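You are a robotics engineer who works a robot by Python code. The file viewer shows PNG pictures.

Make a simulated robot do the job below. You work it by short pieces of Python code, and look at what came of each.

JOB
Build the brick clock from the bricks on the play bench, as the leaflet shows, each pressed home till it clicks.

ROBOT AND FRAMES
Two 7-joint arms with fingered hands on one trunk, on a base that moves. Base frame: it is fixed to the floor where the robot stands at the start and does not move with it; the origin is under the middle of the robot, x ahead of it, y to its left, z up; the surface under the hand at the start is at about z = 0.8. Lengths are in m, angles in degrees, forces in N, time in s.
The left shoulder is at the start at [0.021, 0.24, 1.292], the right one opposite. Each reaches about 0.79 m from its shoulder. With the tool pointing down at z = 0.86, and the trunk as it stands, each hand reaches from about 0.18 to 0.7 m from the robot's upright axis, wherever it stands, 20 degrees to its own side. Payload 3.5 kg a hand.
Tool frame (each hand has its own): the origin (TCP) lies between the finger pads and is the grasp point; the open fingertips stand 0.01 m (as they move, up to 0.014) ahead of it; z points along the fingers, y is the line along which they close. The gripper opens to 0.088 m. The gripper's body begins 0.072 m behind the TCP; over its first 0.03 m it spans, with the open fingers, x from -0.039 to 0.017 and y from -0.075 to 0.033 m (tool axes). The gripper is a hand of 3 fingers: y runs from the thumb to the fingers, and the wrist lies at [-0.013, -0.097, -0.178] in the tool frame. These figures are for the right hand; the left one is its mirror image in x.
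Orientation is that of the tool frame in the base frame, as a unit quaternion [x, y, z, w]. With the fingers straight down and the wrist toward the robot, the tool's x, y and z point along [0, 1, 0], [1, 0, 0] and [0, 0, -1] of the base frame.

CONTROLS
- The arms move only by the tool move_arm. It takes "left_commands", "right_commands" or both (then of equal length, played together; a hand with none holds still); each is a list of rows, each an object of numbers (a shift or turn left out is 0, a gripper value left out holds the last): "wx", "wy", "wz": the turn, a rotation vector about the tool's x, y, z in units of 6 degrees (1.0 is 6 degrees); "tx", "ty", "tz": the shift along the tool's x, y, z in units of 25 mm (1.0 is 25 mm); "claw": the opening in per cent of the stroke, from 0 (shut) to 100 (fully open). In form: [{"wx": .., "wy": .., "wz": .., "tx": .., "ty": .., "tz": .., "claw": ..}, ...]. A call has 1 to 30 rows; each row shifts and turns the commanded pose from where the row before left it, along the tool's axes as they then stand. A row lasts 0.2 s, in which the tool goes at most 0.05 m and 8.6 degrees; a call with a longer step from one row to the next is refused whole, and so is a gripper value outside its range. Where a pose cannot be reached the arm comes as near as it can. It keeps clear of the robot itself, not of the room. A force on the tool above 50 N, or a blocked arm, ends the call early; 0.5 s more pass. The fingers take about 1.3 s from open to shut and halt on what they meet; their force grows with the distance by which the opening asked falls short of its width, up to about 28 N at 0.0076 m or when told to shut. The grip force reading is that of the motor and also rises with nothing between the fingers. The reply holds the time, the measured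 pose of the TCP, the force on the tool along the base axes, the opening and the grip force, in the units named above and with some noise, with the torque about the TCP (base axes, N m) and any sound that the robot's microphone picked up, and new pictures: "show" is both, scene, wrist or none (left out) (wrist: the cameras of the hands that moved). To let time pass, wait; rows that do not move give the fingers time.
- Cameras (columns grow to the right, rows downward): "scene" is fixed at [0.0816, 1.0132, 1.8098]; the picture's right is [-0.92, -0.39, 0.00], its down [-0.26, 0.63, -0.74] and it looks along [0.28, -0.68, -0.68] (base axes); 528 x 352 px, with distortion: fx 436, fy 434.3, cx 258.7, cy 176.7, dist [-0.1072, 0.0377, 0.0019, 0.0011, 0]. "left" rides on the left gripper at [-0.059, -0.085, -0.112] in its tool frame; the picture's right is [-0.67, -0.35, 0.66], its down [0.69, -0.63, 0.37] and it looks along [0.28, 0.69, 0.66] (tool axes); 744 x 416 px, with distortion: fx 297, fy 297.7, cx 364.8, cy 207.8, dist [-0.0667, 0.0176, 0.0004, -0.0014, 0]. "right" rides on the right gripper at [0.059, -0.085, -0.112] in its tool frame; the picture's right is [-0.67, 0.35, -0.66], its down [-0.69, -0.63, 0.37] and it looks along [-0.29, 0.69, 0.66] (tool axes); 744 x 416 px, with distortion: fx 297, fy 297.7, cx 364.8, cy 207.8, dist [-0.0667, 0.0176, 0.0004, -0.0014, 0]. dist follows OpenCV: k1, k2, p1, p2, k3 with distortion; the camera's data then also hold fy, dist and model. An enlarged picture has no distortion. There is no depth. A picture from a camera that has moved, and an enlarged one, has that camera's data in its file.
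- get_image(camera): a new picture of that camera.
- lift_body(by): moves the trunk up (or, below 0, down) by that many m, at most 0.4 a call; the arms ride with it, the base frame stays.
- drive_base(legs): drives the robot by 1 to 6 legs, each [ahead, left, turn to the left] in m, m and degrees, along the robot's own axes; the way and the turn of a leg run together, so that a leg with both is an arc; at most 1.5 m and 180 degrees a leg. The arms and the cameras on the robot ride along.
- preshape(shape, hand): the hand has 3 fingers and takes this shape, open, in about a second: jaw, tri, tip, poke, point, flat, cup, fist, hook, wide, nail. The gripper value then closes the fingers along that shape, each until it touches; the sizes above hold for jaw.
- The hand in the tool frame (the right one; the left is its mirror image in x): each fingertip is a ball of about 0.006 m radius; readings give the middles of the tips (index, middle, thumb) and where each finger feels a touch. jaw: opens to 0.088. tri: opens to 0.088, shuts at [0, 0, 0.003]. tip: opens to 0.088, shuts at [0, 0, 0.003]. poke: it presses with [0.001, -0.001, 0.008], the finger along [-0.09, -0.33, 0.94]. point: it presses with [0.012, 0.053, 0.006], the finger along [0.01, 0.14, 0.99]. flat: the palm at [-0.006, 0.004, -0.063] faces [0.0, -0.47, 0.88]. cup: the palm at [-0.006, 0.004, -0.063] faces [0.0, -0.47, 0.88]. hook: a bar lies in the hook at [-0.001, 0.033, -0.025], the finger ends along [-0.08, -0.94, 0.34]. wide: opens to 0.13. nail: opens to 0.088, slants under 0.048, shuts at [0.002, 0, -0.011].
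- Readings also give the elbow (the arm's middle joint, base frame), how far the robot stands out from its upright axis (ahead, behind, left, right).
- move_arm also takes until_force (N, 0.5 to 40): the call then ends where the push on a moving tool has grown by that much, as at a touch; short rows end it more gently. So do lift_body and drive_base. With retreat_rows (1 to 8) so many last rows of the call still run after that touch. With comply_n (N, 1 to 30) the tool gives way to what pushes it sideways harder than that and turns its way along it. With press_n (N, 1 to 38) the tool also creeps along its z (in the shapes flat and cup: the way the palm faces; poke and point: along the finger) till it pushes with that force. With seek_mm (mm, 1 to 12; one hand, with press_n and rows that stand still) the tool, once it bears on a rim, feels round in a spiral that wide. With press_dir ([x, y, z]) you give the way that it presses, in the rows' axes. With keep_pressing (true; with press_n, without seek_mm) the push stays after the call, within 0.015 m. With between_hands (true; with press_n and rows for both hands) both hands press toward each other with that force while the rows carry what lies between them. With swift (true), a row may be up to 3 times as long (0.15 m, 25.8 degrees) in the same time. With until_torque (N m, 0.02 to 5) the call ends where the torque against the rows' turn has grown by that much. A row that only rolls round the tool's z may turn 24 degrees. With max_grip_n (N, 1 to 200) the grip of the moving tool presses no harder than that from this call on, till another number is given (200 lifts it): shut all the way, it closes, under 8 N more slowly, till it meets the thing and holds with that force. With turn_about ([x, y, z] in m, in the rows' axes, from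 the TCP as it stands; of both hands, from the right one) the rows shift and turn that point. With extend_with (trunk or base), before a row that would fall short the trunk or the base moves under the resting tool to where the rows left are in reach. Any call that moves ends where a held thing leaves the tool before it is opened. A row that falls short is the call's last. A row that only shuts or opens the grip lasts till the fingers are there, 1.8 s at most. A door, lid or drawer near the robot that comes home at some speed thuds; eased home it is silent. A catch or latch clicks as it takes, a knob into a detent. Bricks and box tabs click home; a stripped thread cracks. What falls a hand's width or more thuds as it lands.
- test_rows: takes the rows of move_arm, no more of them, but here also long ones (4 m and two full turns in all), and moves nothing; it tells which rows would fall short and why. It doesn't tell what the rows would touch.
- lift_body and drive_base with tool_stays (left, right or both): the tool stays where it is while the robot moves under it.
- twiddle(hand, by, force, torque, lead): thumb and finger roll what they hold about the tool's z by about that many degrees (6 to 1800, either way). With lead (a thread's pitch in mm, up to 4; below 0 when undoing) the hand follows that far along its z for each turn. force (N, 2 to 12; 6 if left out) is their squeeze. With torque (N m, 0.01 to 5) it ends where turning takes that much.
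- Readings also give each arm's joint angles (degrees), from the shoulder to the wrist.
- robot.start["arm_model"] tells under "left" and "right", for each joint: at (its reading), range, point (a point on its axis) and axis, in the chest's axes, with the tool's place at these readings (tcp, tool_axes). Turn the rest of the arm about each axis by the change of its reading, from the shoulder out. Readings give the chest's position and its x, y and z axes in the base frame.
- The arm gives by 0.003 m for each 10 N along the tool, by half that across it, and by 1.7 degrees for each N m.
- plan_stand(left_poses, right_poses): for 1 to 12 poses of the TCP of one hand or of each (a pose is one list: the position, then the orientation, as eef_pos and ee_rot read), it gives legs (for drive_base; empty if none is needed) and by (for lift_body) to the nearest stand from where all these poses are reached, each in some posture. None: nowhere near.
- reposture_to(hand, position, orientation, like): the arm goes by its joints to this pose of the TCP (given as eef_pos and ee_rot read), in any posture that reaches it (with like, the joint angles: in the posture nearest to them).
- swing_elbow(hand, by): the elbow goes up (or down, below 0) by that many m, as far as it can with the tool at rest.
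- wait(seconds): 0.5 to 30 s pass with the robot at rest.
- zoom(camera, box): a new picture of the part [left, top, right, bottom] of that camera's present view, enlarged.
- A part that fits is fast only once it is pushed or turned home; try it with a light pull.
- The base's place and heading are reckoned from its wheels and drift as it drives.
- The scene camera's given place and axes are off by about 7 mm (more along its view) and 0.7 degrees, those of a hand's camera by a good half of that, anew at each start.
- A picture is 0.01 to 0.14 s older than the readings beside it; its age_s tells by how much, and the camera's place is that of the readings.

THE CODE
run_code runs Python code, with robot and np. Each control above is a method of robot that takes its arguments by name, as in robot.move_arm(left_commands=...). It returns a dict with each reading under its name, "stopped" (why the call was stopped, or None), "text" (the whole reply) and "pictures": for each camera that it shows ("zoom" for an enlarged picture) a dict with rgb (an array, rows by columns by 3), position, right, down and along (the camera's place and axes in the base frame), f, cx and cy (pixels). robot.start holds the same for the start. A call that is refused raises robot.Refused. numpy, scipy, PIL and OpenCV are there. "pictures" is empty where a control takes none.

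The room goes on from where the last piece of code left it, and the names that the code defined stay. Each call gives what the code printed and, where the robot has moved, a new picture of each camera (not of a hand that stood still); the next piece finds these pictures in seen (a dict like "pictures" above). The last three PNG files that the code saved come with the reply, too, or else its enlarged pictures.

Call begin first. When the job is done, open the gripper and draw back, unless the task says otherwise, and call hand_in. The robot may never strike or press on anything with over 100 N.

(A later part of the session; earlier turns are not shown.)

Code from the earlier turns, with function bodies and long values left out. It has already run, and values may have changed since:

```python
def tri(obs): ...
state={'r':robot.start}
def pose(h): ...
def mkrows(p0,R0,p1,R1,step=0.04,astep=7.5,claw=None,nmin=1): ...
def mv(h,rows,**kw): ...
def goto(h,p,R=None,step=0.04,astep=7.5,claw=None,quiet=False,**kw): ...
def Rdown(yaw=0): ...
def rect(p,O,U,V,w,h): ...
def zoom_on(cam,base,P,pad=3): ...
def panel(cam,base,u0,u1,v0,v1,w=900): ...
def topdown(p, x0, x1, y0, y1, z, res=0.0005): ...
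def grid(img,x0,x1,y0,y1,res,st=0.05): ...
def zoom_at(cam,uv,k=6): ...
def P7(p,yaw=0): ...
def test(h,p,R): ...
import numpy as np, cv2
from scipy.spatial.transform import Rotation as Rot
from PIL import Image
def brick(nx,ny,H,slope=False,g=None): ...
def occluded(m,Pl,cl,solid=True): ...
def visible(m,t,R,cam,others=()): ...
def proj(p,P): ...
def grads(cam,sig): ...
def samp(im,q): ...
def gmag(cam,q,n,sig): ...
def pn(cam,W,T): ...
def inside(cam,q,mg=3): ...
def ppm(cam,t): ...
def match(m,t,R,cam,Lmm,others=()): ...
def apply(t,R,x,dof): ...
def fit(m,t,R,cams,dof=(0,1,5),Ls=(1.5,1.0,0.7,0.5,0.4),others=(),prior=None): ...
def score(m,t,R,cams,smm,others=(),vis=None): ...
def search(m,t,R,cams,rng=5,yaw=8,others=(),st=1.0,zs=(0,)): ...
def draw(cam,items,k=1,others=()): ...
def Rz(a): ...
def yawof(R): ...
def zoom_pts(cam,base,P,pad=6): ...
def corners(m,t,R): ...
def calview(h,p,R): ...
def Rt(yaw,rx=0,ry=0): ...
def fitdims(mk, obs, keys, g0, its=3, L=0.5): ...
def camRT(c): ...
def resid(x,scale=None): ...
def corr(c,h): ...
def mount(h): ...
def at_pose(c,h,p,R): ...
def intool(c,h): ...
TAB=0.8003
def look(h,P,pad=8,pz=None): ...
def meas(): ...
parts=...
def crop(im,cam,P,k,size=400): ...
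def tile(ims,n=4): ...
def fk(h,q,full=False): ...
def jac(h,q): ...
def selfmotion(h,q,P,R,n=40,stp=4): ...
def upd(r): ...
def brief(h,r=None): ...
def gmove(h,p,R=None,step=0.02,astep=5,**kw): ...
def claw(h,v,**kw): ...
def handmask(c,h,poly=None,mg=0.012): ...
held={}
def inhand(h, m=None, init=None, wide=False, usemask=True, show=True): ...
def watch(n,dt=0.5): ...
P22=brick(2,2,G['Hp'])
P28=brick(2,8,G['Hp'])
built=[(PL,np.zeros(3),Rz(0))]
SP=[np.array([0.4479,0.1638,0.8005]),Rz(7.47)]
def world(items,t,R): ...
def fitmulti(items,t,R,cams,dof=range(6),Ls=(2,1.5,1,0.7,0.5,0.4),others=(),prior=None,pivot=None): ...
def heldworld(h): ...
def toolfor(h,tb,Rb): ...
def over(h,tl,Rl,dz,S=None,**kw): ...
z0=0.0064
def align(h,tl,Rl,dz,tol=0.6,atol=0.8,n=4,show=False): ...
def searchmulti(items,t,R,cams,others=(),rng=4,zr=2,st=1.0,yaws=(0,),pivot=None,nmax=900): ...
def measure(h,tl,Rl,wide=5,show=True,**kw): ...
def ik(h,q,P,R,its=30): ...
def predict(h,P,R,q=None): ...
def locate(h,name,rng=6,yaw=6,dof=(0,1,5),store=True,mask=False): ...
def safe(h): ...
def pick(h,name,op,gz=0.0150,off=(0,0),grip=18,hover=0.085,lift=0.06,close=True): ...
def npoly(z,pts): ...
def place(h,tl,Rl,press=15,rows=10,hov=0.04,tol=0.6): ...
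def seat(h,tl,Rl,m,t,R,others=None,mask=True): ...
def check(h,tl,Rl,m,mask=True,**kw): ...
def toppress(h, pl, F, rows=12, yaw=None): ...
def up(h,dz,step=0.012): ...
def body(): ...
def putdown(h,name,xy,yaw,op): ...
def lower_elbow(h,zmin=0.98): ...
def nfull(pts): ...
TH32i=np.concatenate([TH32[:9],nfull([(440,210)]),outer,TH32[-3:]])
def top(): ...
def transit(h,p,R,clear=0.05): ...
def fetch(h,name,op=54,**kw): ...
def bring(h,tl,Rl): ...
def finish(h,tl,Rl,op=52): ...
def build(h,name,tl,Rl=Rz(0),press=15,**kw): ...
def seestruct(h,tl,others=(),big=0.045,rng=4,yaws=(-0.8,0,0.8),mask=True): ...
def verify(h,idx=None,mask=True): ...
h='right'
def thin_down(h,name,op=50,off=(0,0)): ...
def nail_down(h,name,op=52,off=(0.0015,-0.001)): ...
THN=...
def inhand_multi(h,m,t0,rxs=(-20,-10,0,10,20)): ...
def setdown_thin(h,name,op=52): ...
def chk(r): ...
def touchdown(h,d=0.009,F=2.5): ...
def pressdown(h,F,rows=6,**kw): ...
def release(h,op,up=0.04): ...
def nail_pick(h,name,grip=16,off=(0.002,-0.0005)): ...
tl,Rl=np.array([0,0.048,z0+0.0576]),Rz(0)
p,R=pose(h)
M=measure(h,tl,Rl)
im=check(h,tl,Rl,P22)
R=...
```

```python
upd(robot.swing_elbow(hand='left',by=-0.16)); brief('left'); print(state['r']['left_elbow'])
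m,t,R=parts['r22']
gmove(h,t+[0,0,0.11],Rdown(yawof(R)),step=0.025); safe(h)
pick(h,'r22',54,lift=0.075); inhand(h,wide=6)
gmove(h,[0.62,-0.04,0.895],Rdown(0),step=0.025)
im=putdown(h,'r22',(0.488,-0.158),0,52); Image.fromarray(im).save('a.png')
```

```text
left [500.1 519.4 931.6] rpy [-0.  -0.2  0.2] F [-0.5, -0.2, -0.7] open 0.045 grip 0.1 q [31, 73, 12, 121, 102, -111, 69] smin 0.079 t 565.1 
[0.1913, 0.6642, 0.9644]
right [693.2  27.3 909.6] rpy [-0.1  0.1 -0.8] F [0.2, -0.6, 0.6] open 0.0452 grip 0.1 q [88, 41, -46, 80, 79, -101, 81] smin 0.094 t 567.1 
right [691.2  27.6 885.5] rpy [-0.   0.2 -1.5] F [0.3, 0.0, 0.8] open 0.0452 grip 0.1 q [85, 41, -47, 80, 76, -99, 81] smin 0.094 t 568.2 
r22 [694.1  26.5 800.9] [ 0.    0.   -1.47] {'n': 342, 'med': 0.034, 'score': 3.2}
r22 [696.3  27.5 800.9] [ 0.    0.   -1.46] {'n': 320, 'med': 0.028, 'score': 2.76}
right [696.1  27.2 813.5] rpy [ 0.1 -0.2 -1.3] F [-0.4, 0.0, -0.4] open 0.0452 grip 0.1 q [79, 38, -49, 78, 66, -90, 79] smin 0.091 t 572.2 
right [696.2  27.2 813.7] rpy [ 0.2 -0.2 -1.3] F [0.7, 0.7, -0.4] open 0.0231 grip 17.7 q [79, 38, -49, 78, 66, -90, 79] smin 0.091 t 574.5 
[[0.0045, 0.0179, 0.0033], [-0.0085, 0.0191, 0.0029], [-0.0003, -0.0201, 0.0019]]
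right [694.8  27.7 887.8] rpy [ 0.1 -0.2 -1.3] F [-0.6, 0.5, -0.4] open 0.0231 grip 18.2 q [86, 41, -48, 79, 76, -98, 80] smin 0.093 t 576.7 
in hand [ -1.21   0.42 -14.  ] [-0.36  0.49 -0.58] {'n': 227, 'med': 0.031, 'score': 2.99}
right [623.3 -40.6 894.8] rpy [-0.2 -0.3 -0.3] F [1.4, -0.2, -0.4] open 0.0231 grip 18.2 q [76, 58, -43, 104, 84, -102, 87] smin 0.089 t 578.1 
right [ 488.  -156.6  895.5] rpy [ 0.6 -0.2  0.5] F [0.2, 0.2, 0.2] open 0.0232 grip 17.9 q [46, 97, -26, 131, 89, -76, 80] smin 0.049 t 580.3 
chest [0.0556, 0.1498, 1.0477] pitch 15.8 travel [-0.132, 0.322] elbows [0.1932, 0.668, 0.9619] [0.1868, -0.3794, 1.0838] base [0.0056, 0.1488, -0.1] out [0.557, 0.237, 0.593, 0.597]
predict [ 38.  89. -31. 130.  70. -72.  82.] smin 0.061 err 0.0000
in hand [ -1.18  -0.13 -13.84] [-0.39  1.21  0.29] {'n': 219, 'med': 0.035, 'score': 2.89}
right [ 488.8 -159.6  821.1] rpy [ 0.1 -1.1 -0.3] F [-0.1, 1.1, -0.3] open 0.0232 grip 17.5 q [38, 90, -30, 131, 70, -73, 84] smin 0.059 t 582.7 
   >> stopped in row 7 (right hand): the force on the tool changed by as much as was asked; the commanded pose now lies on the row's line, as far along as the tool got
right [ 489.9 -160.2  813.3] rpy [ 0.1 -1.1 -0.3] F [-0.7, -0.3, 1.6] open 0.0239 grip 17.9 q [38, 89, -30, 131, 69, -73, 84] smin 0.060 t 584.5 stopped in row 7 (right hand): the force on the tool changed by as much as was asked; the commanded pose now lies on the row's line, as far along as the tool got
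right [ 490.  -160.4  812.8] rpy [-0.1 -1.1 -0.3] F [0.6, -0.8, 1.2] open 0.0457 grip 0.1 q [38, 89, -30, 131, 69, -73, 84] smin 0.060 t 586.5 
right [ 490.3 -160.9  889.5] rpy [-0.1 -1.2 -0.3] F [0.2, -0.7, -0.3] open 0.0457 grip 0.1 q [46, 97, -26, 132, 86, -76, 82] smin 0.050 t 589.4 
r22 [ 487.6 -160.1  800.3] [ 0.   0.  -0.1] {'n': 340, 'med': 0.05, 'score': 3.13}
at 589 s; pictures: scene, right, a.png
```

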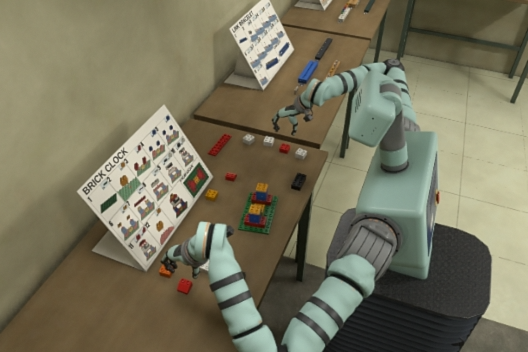

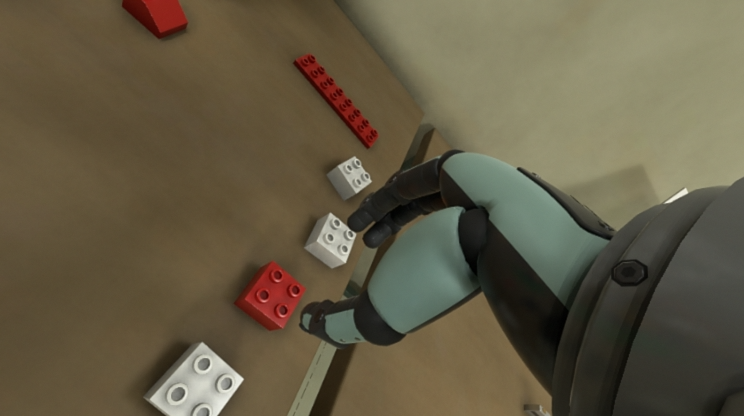

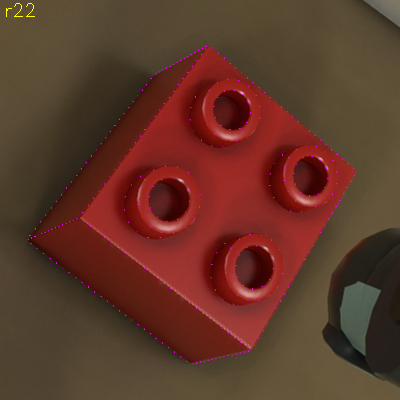

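```python
m,t,R=parts['r28']
gmove(h,t+[0,0,0.11],Rdown(yawof(R)),step=0.025); safe(h)
if state['r']['right_elbow'][2]>1.02: lower_elbow(h,0.98)
upd(robot.preshape(shape='nail',hand=h)); THUMB=THN
Image.fromarray(nail_pick(h,'r28')).save('a.png')
```

```text
right [720.  -96.5 911.7] rpy [ 0.2  0.1 -1.5] F [0.4, 0.5, 0.2] open 0.0457 grip 0.1 q [83, 51, -41, 73, 81, -92, 62] smin 0.084 t 592.0 
right [722.4 -98.  870.4] rpy [ 0.1  0.1 -1.5] F [-1.0, 0.4, 0.2] open 0.0451 grip 0.0 q [79, 50, -42, 73, 77, -87, 61] smin 0.083 t 595.8 
r28 [722.9 -98.2 800.5] [ 0.    0.   -1.68] {'n': 741, 'med': 0.056, 'score': 2.43}
right [723.6 -98.  825.3] rpy [-0.3  0.2 -2. ] F [0.5, 0.1, 0.4] open 0.0451 grip 0.0 q [75, 48, -43, 71, 71, -81, 60] smin 0.080 t 597.8 
r28 [720.9 -97.7 800.3] [ 0.    0.   -1.74] {'n': 725, 'med': 0.051, 'score': 2.36}
right [721.5 -97.2 802.8] rpy [ 0.2 -0.2 -2.1] F [-0.4, 0.4, 0.0] open 0.0451 grip 0.0 q [73, 48, -43, 71, 69, -78, 59] smin 0.079 t 599.4 
   >> stopped in row 10 (right hand): the force on the tool changed by as much as was asked; the commanded pose now lies on the row's line, as far along as the tool got
right [724.  -97.8 797.6] rpy [ 0.2 -0.2 -2.1] F [-0.3, 1.0, -0.7] open 0.0451 grip 0.1 q [73, 47, -43, 70, 68, -77, 58] smin 0.078 t 602.0 stopped in row 10 (right hand): the force on the tool changed by as much as was asked; the commanded pose now lies on the row's line, as far along as the tool got
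[[-0.0005, 0.0283, -0.0103], [-0.0072, -0.0029, -0.0381], [0.0002, -0.0297, -0.0109]] None
right [723.6 -97.6 796.5] rpy [ 0.4 -0.2 -2.1] F [-0.7, -1.2, 4.7] open 0.028 grip 16.4 q [72, 47, -43, 70, 68, -76, 58] smin 0.078 t 604.4 
[[0.002, 0.0178, -0.0109], [-0.0074, -0.0031, -0.0416], [0.0009, -0.0212, -0.0118]] [[-0.0001, 0.015, -0.0076], None, [-0.0011, -0.017, -0.008]]
in hand [-1.6   0.22  5.41] [-0.45  0.09  0.49] {'n': 556, 'med': 0.057, 'score': 3.16}
right [722.6 -98.  808.2] rpy [ 0.4 -0.2 -2.1] F [-0.3, -0.4, -0.6] open 0.0254 grip 15.7 q [74, 48, -43, 71, 69, -79, 59] smin 0.079 t 605.5 
[[0.0015, 0.0182, -0.0101], [-0.0066, -0.0018, -0.0495], [0.0017, -0.021, -0.0102]] [[-0.0001, 0.0146, -0.0075], None, [0.0004, -0.0177, -0.0071]]
in hand [-1.7   0.53  4.23] [-2.59  0.04  1.  ] {'n': 574, 'med': 0.05, 'score': 3.18}
at 606 s; pictures: scene, right, a.png
```

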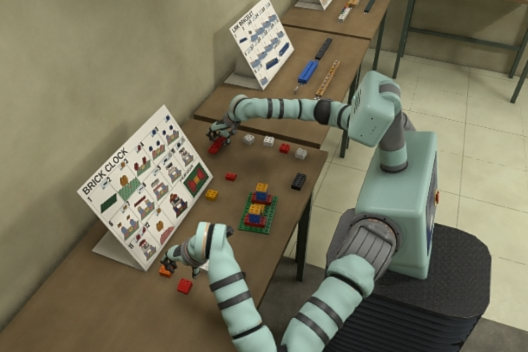

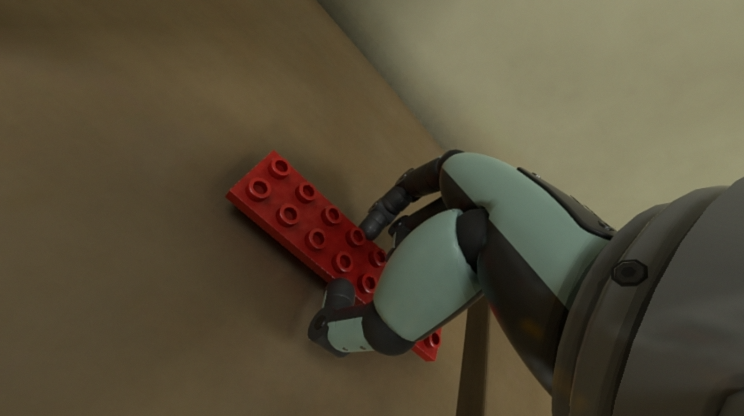

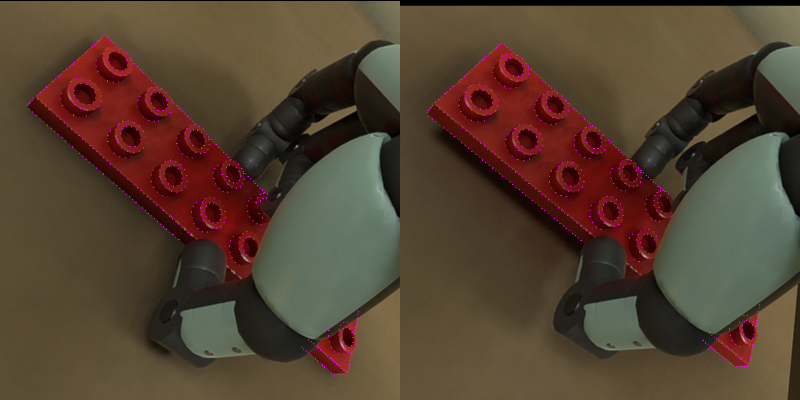

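```python
p,R=pose(h)
chk(gmove(h,[0.712,-0.055,0.815],R,step=0.015)); inhand(h,wide=3)
chk(gmove(h,[0.54,-0.052,0.815],R,step=0.02)); a=inhand_multi(h,P28,held[h][1],rxs=(-12,-6,0))
Image.fromarray(a).save('a.png')
tl,Rl=np.array([0,0,z0+0.064]),Rz(0)
pT,RT=toolfor(h,SP[1].apply(tl+np.array([0,0,0.005]))+SP[0],SP[1]*Rl); print(pT); q=predict(h,pT,RT); print(fk(h,q,True)[2][3])
p0,R0=pose(h); print(robot.test_rows(right_commands=mkrows(p0,R0,[p0[0],p0[1],0.91],R0,0.1)+mkrows(np.array([p0[0],p0[1],0.91]),R0,pT+[0,0,0.03],RT,0.05)+mkrows(pT+[0,0,0.03],RT,pT,RT))['text'])
```

```text
right [712.4 -55.1 814.6] rpy [ 0.2 -0.2 -1.5] F [0.8, 0.5, 0.4] open 0.0251 grip 16.2 q [74, 45, -44, 76, 68, -84, 66] smin 0.085 t 606.5 
in hand [-1.62  0.44  4.08] [-3.95 -0.07  0.96] {'n': 588, 'med': 0.045, 'score': 3.18}
right [540.  -50.7 815.7] rpy [ 0.6 -0.4 -2.1] F [0.0, 0.1, 0.3] open 0.0251 grip 16.2 q [59, 63, -42, 123, 73, -101, 99] smin 0.073 t 608.8 
in hand [-1.67  0.17  3.74] [-10.98  -0.67   1.11] {'n': 588, 'med': 0.059, 'score': 3.18}
[0.4545 0.1623 0.8719]
predict [  79.   37.  -54.  127.   85. -120.  127.] smin 0.069 err 0.0000
[ 0.3914 -0.1718  0.9566]
every row is in reach
right fingertips at the last pose, as now bent (base frame): [[0.473, 0.166, 0.881], [0.457, 0.147, 0.918], [0.435, 0.158, 0.883]]
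at 609 s; pictures: scene, right, a.png
```

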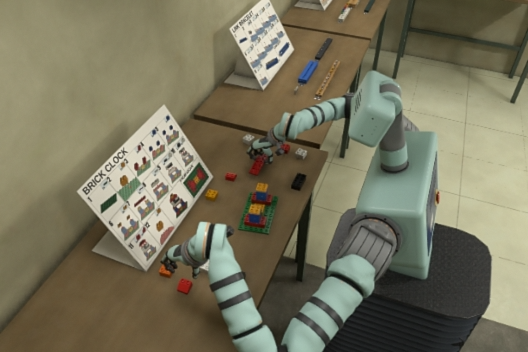

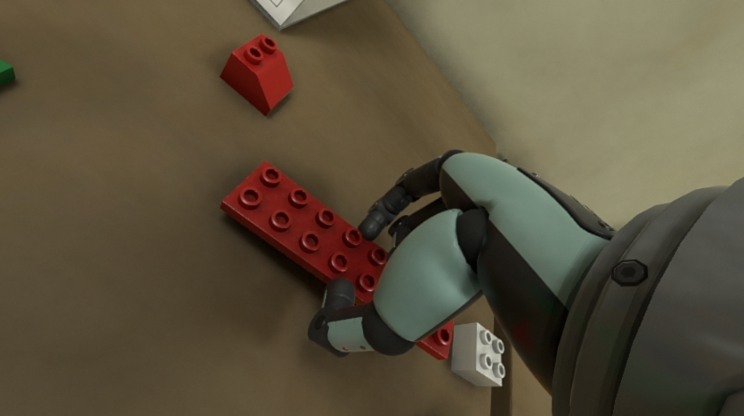

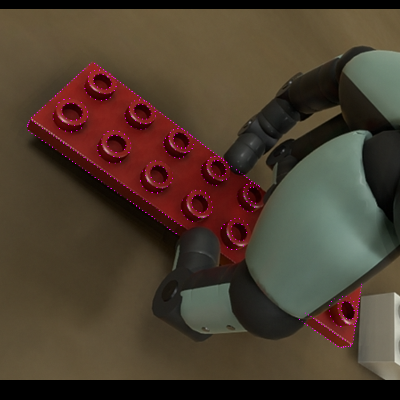

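```python
pT,RT=toolfor(h,np.array([0.535,-0.048,TAB+0.006]),Rz(3)); chk(gmove(h,pT,RT,step=0.005,astep=3))
r=touchdown(h,0.012,2); inhand_multi(h,P28,held[h][1],rxs=(-15,-10,-5)); hw=heldworld(h); print(hw[1],hw[2].as_euler('xyz',degrees=True))
parts['r28']=[P28,np.r_[hw[1][:2],TAB],Rz(yawof(hw[2]))]
release(h,53,0.07)
gmove(h,[0.55,-0.05,0.90],Rdown(3))
upd(robot.lift_body(by=0.14)); body(); brief('left'); brief('right')
```

```text
right [536.3 -48.5 802.7] rpy [10.8  0.8  1.5] F [-0.4, 0.7, 0.7] open 0.0251 grip 15.9 q [51, 65, -37, 121, 71, -84, 88] smin 0.077 t 609.9 
   >> stopped in row 7 (right hand): the force on the tool changed by as much as was asked; the commanded pose now lies on the row's line, as far along as the tool got
in hand [-1.46  0.14  3.42] [-11.17  -0.86   1.07] {'n': 601, 'med': 0.048, 'score': 3.2}
[ 0.535  -0.0489  0.8009] [-0.358  -0.2998  2.424 ]
right [536.8 -47.3 796.8] rpy [10.8  0.8  1.5] F [-0.4, -0.6, -0.6] open 0.0463 grip 0.1 q [51, 65, -37, 121, 70, -84, 88] smin 0.077 t 614.6 
right [535.2 -46.6 866.5] rpy [10.8  0.8  1.5] F [1.2, -0.1, 0.1] open 0.0463 grip 0.1 q [59, 70, -34, 124, 84, -91, 92] smin 0.075 t 617.3 
right [550.6 -51.9 900.2] rpy [0.  0.2 3.1] F [-1.4, 0.9, -0.4] open 0.0463 grip 0.0 q [71, 68, -40, 121, 89, -104, 93] smin 0.075 t 618.2 
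chest [0.0001, 0.1488, 1.1967] pitch 5.2 travel [-0.273, 0.182] elbows [0.1541, 0.6731, 1.2019] [0.2738, -0.2996, 1.1837] base [0.0056, 0.1488, -0.1] out [0.609, 0.23, 0.59, 0.513]
left [ 502.3  520.2 1069.1] rpy [-0.1 -0.1  0.1] F [0.3, 1.4, 0.1] open 0.045 grip 0.0 q [43, 86, -26, 111, 94, -82, 61] smin 0.070 t 620.5 
right [ 551.5  -52.9 1036.8] rpy [0.2 0.2 3.1] F [-0.3, 0.6, -0.7] open 0.0463 grip 0.1 q [69, 62, -53, 107, 83, -90, 83] smin 0.089 t 620.5
at 620 s; pictures: scene, right, left, 978_zoom.png
```

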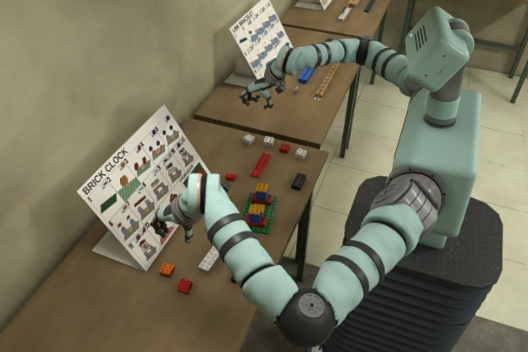

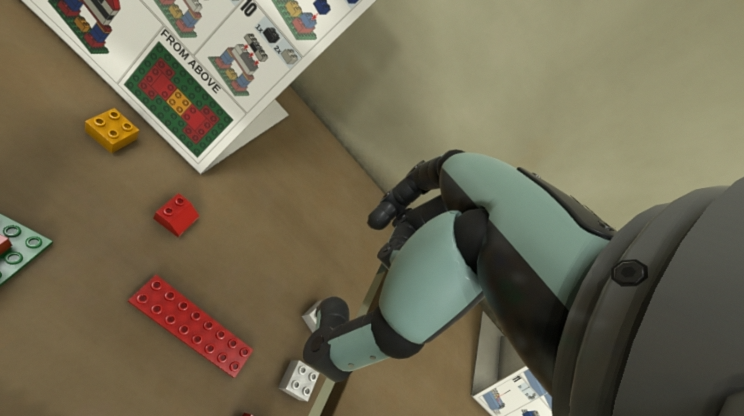

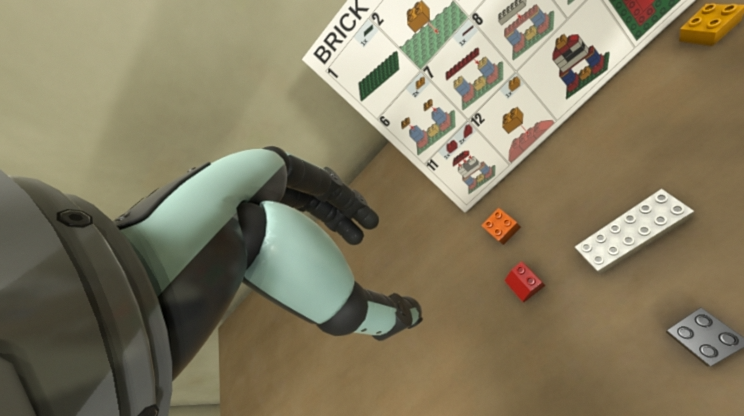

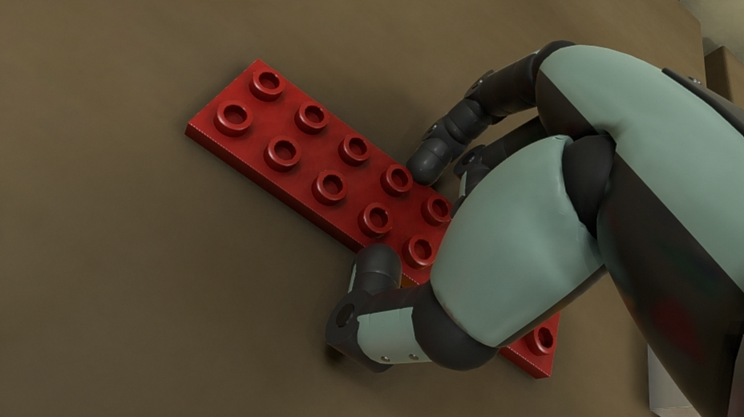

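```python
upd(robot.swing_elbow(hand='left',by=-0.15)); brief('left')
lower_elbow(h,1.03)
_inhand=inhand
def inhand(h,m=None,init=None,wide=False,usemask=True,show=True):
    m=m or held[h][0]; t0,R0=init or held[h][1:]
    c=look(h,corners(m,t0,R0),14,pz=(np.zeros(3),Rdown(0)))
    if usemask: handmask(c,h)
    best=None
    for drx in (0,-3,-6,3,-9,-12,6):
        t,R=t0,Rot.from_euler('x',drx,degrees=True)*R0
        if wide: t,R=search(m,t,R,[c],rng=3,yaw=min(wide,3) if m['ny']>4 else wide,zs=(-2,0,2))
        t,R,info=fit(m,t,R,[c],dof=range(6),Ls=(2,1.5,1,0.7,0.5,0.4,0.3),prior=np.array([.1,.1,.1,.1,.1,.1]))
        if best is None or info['score']>best[2]['score']: best=(t,R,info)
        if info['score']>GOOD[0]: break
    t,R,info=best; held[h]=[m,t,R]
    if show or info['score']<GOOD[0]: print('in hand',(t*1e3).round(2),R.as_euler('xyz',degrees=True).round(2),info)
    return crop(draw(c,[(m,t,R)],2),c,corners(m,t,R),2)
GOOD=[2.9]
locate(h,'r28',rng=4,yaw=2)
nail_pick(h,'r28')
p,R=pose(h)
chk(gmove(h,[p[0]-0.015,p[1]+0.02,0.915],R,step=0.018)); inhand(h,wide=3)
chk(over(h,tl,Rl,0.04,step=0.022,astep=3)); safe(h)
M=measure(h,tl,Rl,big=0.07)
Image.fromarray(M['im2']).save('a.png')
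```

```text
left [ 500.3  519.6 1071.4] rpy [-0.2 -0.2  0. ] F [0.1, -0.7, 0.3] open 0.045 grip 0.1 q [35, 52, 7, 110, 93, -125, 64] smin 0.082 t 621.7 
right [ 552.3  -51.4 1040. ] rpy [ 0.2 -0.   3.2] F [0.5, -0.3, 0.4] open 0.0463 grip 0.0 q [48, 30, -10, 106, 76, -130, 75] smin 0.072 t 623.1 
elbow [0.2799, -0.1964, 1.0308]
r28 [536.3 -49.5 800.3] [0.   0.   2.24] {'n': 934, 'med': 0.069, 'score': 3.24}
right [536.4 -49.8 870.7] rpy [0.  0.2 2.3] F [0.5, -0.6, 0.1] open 0.0447 grip 0.0 q [30, 28, -20, 101, 48, -96, 59] smin 0.093 t 626.8 
r28 [534.5 -47.7 799.9] [0.   0.   2.12] {'n': 754, 'med': 0.049, 'score': 2.5}
right [536.8 -48.8 825. ] rpy [-0.1  0.2  2.3] F [0.6, -0.6, 0.4] open 0.0447 grip 0.1 q [28, 27, -23, 96, 41, -87, 56] smin 0.097 t 628.7 
r28 [535.7 -48.2 800.4] [0.   0.   2.26] {'n': 730, 'med': 0.052, 'score': 2.36}
right [537.8 -50.  803.4] rpy [ 0.2 -0.2  2.3] F [-0.7, 0.0, 0.2] open 0.0447 grip 0.1 q [27, 27, -24, 93, 38, -81, 54] smin 0.099 t 630.3 
   >> stopped in row 9 (right hand): the force on the tool changed by as much as was asked; the commanded pose now lies on the row's line, as far along as the tool got
right [538.  -49.7 794.7] rpy [ 0.2 -0.2  2.3] F [0.9, -0.1, 1.6] open 0.0461 grip 0.2 q [27, 26, -24, 92, 37, -80, 54] smin 0.099 t 632.6 stopped in row 9 (right hand): the force on the tool changed by as much as was asked; the commanded pose now lies on the row's line, as far along as the tool got
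[[-0.0003, 0.0289, -0.0098], [-0.0067, -0.0032, -0.0389], [-0.0002, -0.0294, -0.0108]] [[0.0029, 0.0265, -0.0042], None, [-0.0037, -0.0256, -0.0047]]
right [538.4 -48.6 795.7] rpy [ 0.2 -0.4  2.3] F [-0.3, -0.3, 3.8] open 0.0269 grip 16.1 q [27, 26, -24, 92, 37, -79, 54] smin 0.099 t 635.1 
[[0.0013, 0.0175, -0.0109], [-0.0069, -0.0024, -0.0431], [0.0015, -0.0212, -0.0117]] [[0.0001, 0.0155, -0.008], None, [0.0002, -0.0175, -0.0072]]
in hand [-1.66  0.52  5.09] [-0.24  0.04  0.48] {'n': 560, 'med': 0.057, 'score': 3.13}
right [537.5 -48.4 810.2] rpy [ 0.2 -0.2  2.3] F [-0.8, -0.2, -1.1] open 0.0259 grip 15.8 q [28, 26, -23, 94, 39, -83, 55] smin 0.099 t 636.1 
[[0.0013, 0.0175, -0.0109], [-0.0074, -0.0029, -0.0473], [0.0002, -0.0216, -0.0114]] [[0.0001, 0.0156, -0.0077], None, [-0.0007, -0.0172, -0.0078]]
in hand [-1.61  0.4   4.55] [-2.13 -0.06 -0.58] {'n': 566, 'med': 0.054, 'score': 3.15}
right [522.8 -29.5 914.3] rpy [ 0.2 -0.2  2.3] F [0.3, -0.1, 0.3] open 0.0258 grip 16.2 q [32, 24, -17, 108, 52, -110, 65] smin 0.084 t 637.9 
in hand [-1.11  0.    3.08] [-10.47  -1.45   0.16] {'n': 574, 'med': 0.066, 'score': 2.98}
right [455.1 163.6 906.6] rpy [10.4  1.5 10.9] F [0.0, 0.7, -0.4] open 0.0255 grip 15.4 q [37, 12, -37, 109, 50, -110, 82] smin 0.083 t 640.7 
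in hand [-1.47 -0.08  3.46] [-13.21  -1.36  -0.24] {'n': 605, 'med': 0.049, 'score': 3.16}
struct [453.8 162.8 799.4] [-0.05  0.13 10.68] {'n': 4289, 'med': 0.126}
  OFFSET [-0.2  -0.26 40.24] [-2.76  0.04 -0.27]
at 641 s; pictures: scene, right, a.png
```

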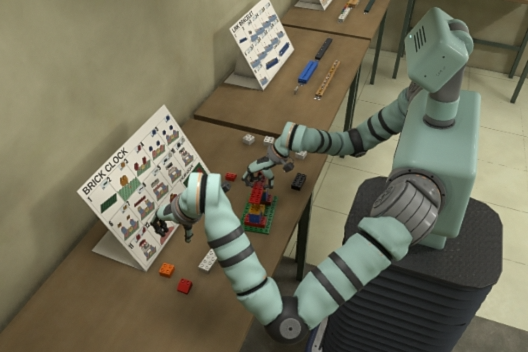

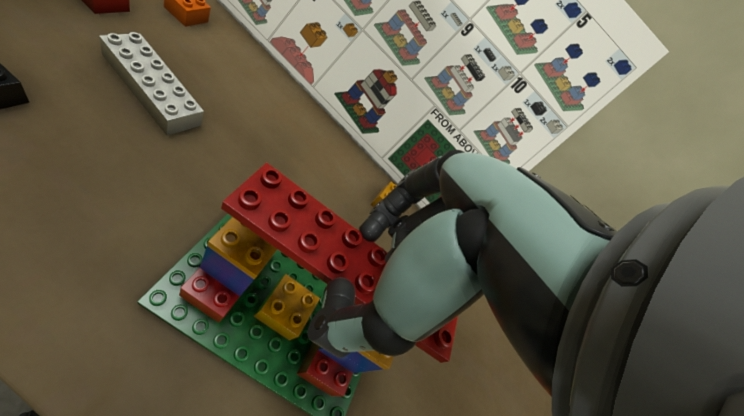

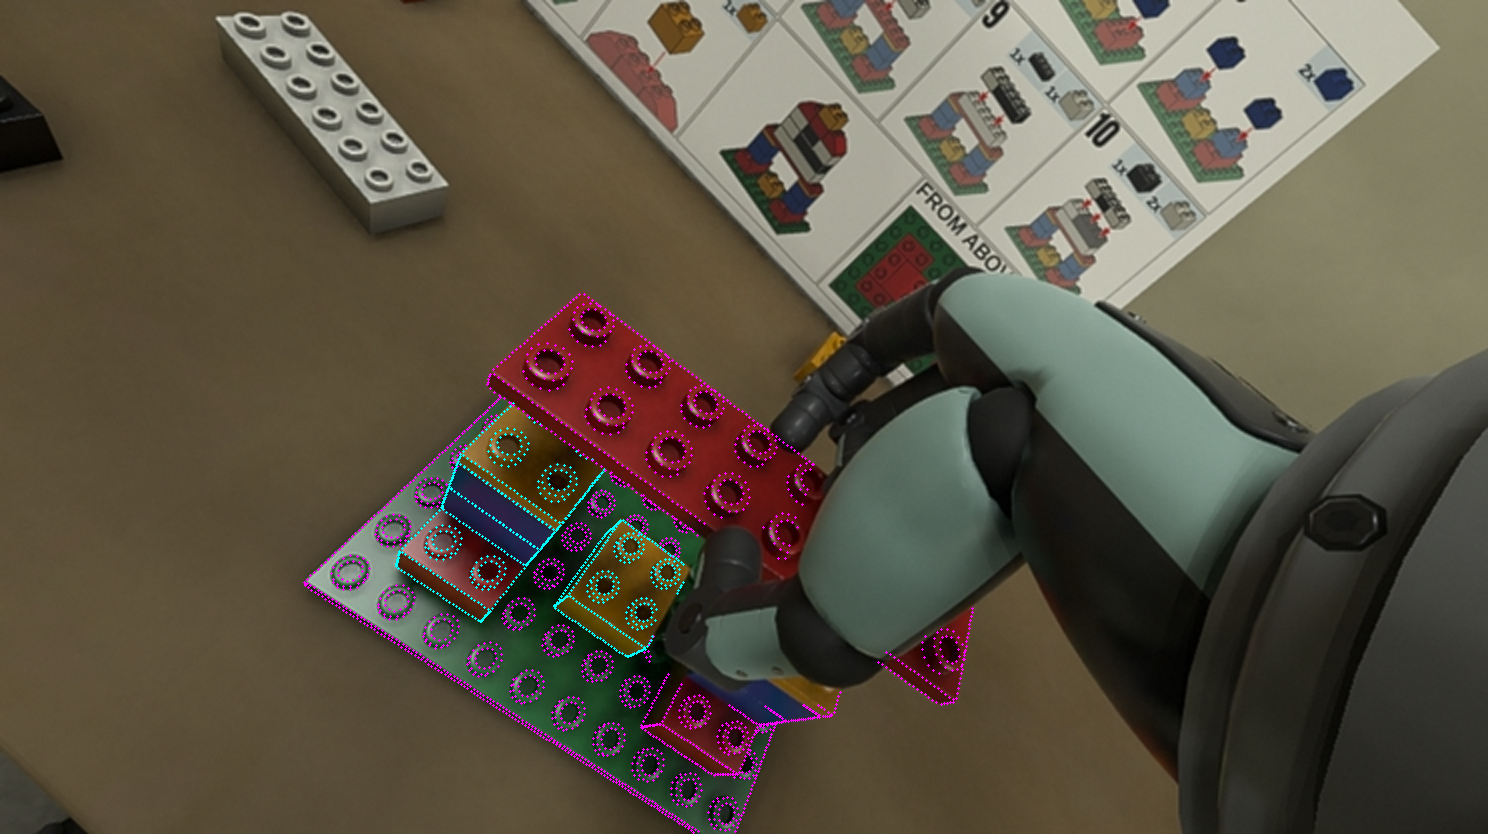

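```python
chk(over(h,tl,Rl,0.012,S=(M['t'],M['R']),step=0.007,astep=2))
M=align(h,tl,Rl,0.0075,atol=0.6,n=5)
assert np.linalg.norm(M['e'][:2])<0.0012
SP[0]=np.array([M['t'][0],M['t'][1],SP[0][2]]);SP[1]=Rz(yawof(M['R']))
r=touchdown(h); M=measure(h,tl,Rl)
Image.fromarray(M['im2']).save('a.png')
```

```text
right [456.7 162.8 878.8] rpy [13.   1.4 11.4] F [0.2, 1.0, -0.4] open 0.0255 grip 16.0 q [35, 14, -38, 106, 46, -100, 79] smin 0.087 t 642.2 
  OFFSET [ 0.49 -0.72 12.25] [-2.07 -0.14  0.31]
  OFFSET [-0.69  0.05  7.09] [-0.33 -0.04 -0.24]
  OFFSET [0.34 0.86 7.55] [-0.35  0.01 -0.2 ]
  OFFSET [-0.46 -1.14  7.24] [-1.05 -0.16  3.5 ]
  OFFSET [ 0.25 -0.82  6.7 ] [-0.46 -0.17  0.26]
   >> stopped in row 5 (right hand): the force on the tool changed by as much as was asked; the commanded pose now lies on the row's line, as far along as the tool got
in hand [-1.32 -0.57  3.13] [-17.14  -1.02   0.6 ] {'n': 604, 'med': 0.038, 'score': 3.16}
struct [454.3 161.4 798.8] [-0.16  0.3  10.57] {'n': 3420, 'med': 0.099}
  OFFSET [0.32 0.03 4.57] [-0.19  0.5  -2.3 ]
at 646 s; pictures: scene, right, a.png
```

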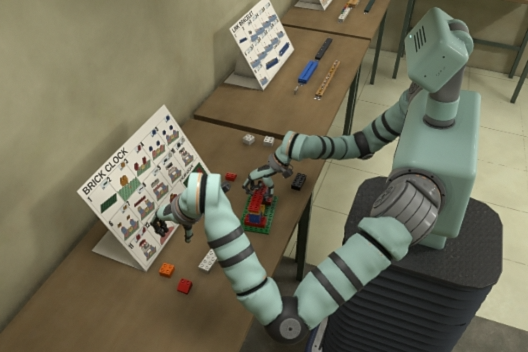

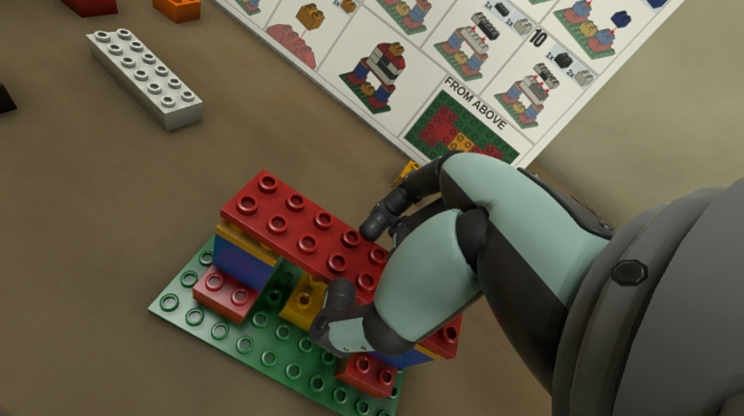

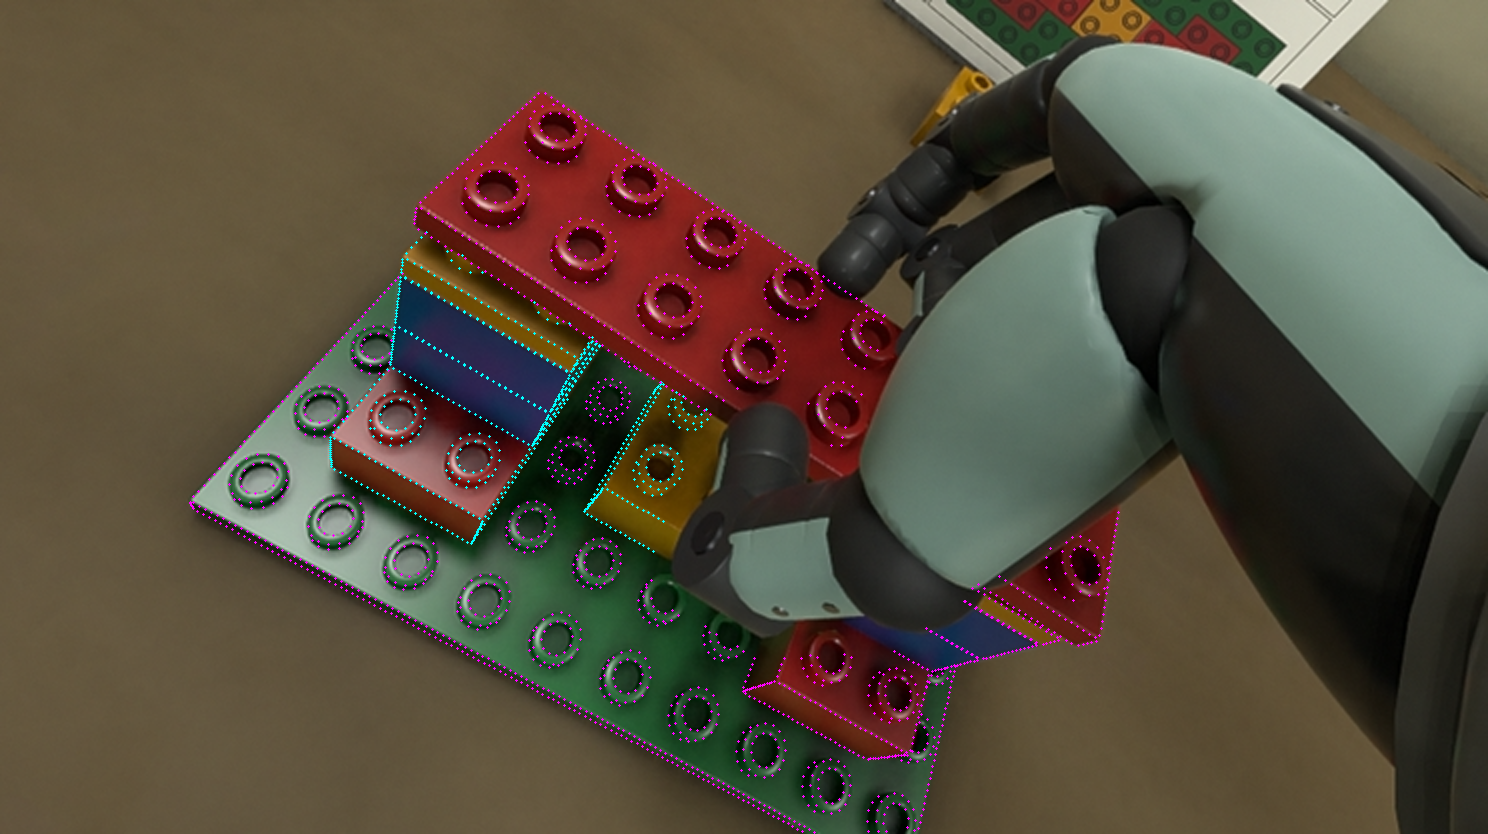

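```python
for i in range(4):
    a=M['eR'].as_euler('xyz',degrees=True)
    if M['e'][2]<0.0039 and abs(a[2])<0.6: break
    if abs(a[2])>0.7 or np.linalg.norm(M['e'][:2])>0.0008:
        over(h,tl,Rl,0.0052,S=(M['t'],M['R']),step=0.004,astep=1,quiet=True); M=measure(h,tl,Rl,show=False)
    else:
        touchdown(h,0.006,3); M=measure(h,tl,Rl,show=False)
Image.fromarray(M['im2']).save('a.png')
```

```text
OFFSET [0.14 0.17 4.77] [-0.11 -0.05 -0.1 ]
   >> stopped in row 4 (right hand): the force on the tool changed by as much as was asked; the commanded pose now lies on the row's line, as far along as the tool got
  OFFSET [-0.39 -0.06  3.69] [ 0.07 -0.06 -0.  ]
at 649 s; pictures: scene, a.png
```

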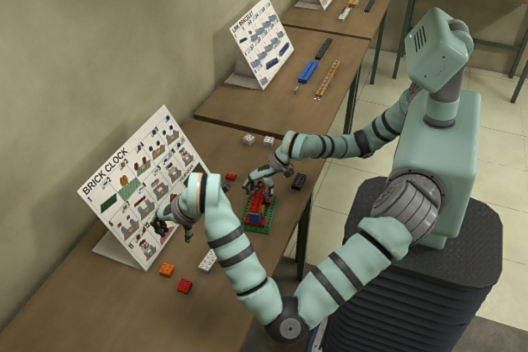

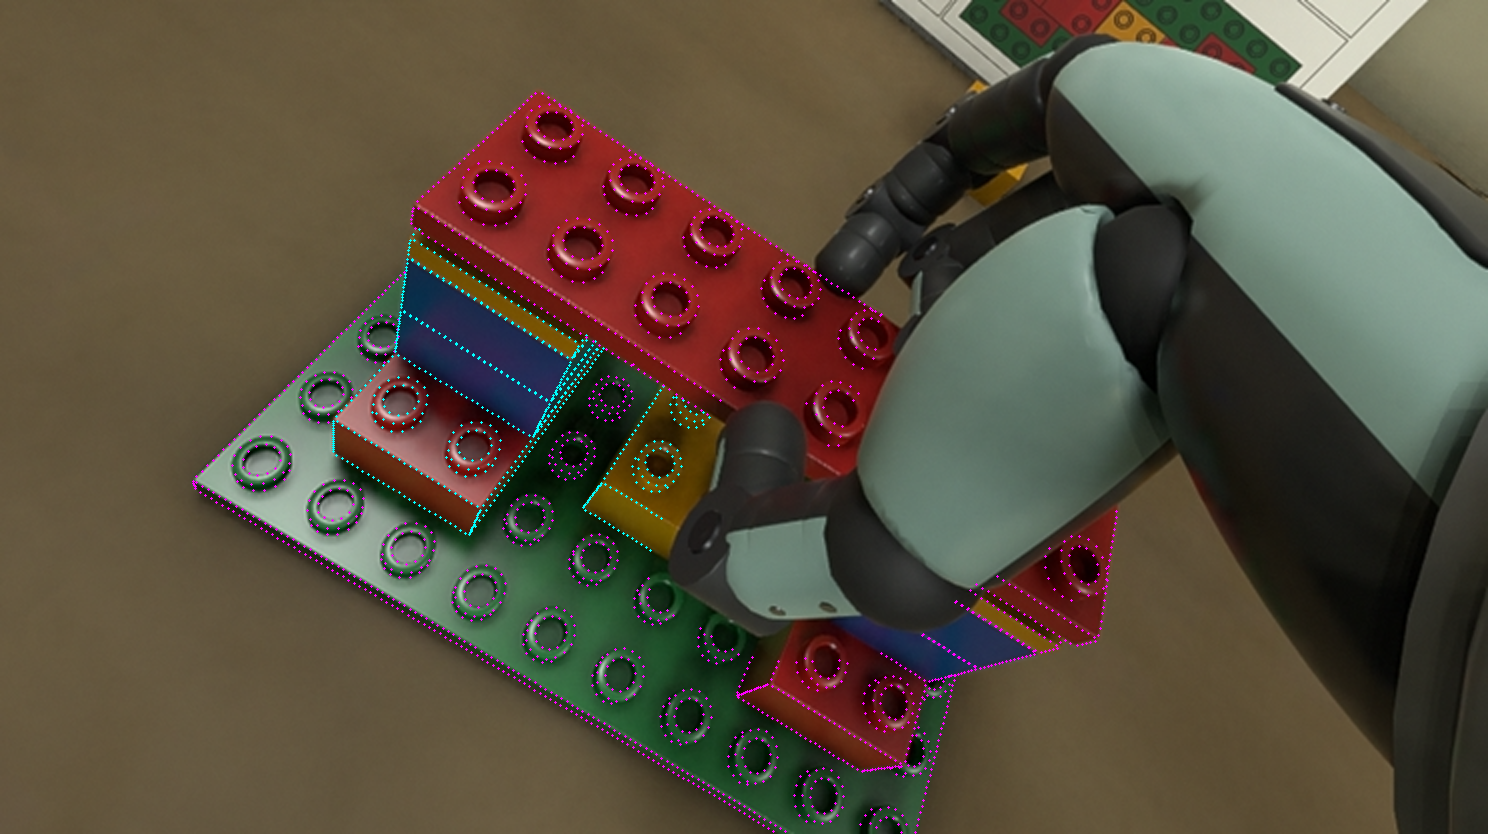

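```python
r=pressdown(h,6,4); M=measure(h,tl,Rl,show=False)
release(h,53,0.06)
upd(robot.preshape(shape='jaw',hand=h)); claw(h,0,max_grip_n=14); THUMB=TH32i
gmove(h,SP[1].apply(tl)+SP[0]+[0,0,0.08],Rdown(yawof(SP[1])))
im=check(h,tl,Rl,P28); Image.fromarray(im).save('a.png')
```

```text
right [455.7 164.2 871.9] rpy [17.2  1.1 10.3] F [-0.6, -0.3, 7.0] open 0.0255 grip 16.2 q [33, 14, -38, 106, 44, -94, 78] smin 0.088 t 649.6 
  OFFSET [-0.38 -0.04  3.65] [ 0.04 -0.04 -0.  ]
eased [0.14, -1.0, 6.09] [0.7, -1.2, 2.2]
right [454.6 164.5 870.4] rpy [17.2  1.1 10.3] F [-0.5, 0.2, 1.0] open 0.0473 grip 0.0 q [32, 14, -38, 106, 44, -94, 78] smin 0.088 t 652.6 
right [455.8 163.9 930.2] rpy [17.4  1.3 10.2] F [0.1, 0.6, -0.8] open 0.0473 grip 0.1 q [37, 12, -33, 112, 53, -108, 83] smin 0.080 t 655.2 
right [453.6 161.7 950.6] rpy [-0.5  0.2 10.4] F [0.3, -0.1, 0.1] open 0.0001 grip 13.9 q [48, 13, -42, 110, 60, -129, 97] smin 0.071 t 660.9 
struct [453.8 162.1 800.1] [-0.2   0.11 10.35] {'n': 4186, 'med': 0.105}
SEAT [-0.37  0.07  3.5 ] [ 0.04 -0.03 -0.03] {'n': 745, 'med': 0.049, 'score': 3.16}
at 662 s; pictures: scene, right, a.png
```

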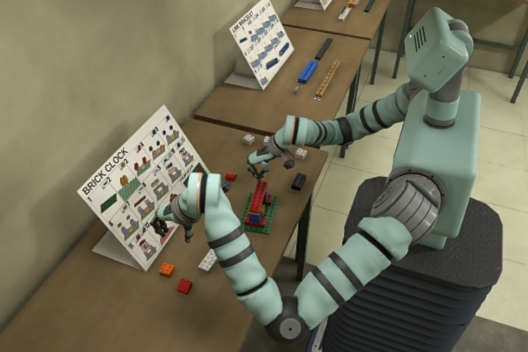

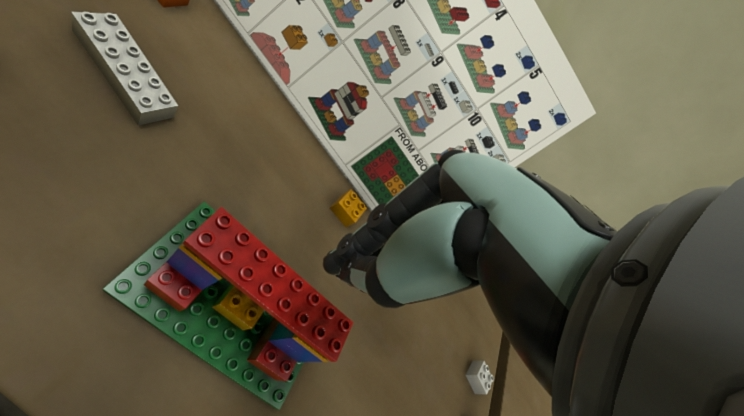

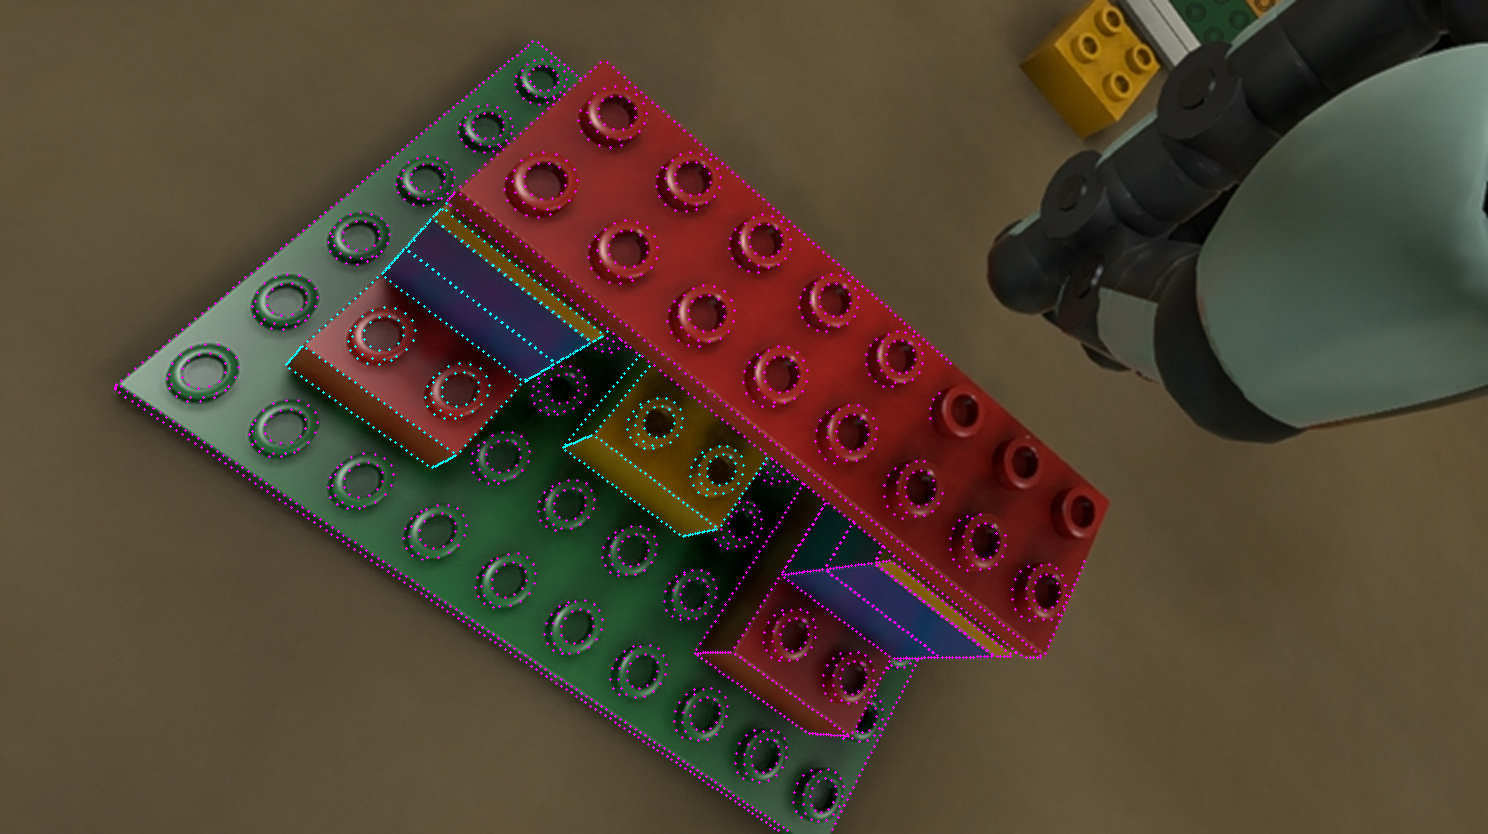

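```python
ok=toppress(h,tl+[0,0,0.0064+0.0045+0.003],28,rows=12)
up(h,0.06)
im=check(h,tl,Rl,P28); Image.fromarray(im).save('a.png')
```

```text
>> stopped in row 6 (right hand): the force on the tool changed by as much as was asked; the commanded pose now lies on the row's line, as far along as the tool got
right [454.  162.7 893.5] rpy [ 0.1 -0.1 10.4] F [-0.2, 0.4, 0.7] open 0.0001 grip 13.7 q [44, 16, -48, 107, 49, -114, 92] smin 0.083 t 665.9 stopped in row 6 (right hand): the force on the tool changed by as much as was asked; the commanded pose now lies on the row's line, as far along as the tool got
   >> heard: click
right [453.8 165.8 885.9] rpy [ 0.2 -0.6 10.4] F [1.3, 4.5, 27.2] open 0.0001 grip 14.4 q [44, 16, -49, 105, 47, -112, 91] smin 0.086 t 668.5 
[[0.0047, -0.0049, 0.0003], [-0.0083, -0.0009, 0.0015], [-0.0021, -0.001, 0.0013]] [[0.0033, -0.0028, 0.0025], None, None]
right [455.4 165.7 945.4] rpy [ 0.2 -0.4 10.5] F [-0.4, 0.7, -0.1] open 0.0001 grip 14.2 q [47, 12, -43, 110, 57, -127, 96] smin 0.074 t 671.4 
struct [455.9 159.  799.2] [ 0.03  0.04 10.98] {'n': 4123, 'med': 0.097}
SEAT [-0.14  0.1   0.21] [ 0.02 -0.33 -0.05] {'n': 742, 'med': 0.057, 'score': 3.17}
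at 671 s; pictures: scene, right, a.png
```

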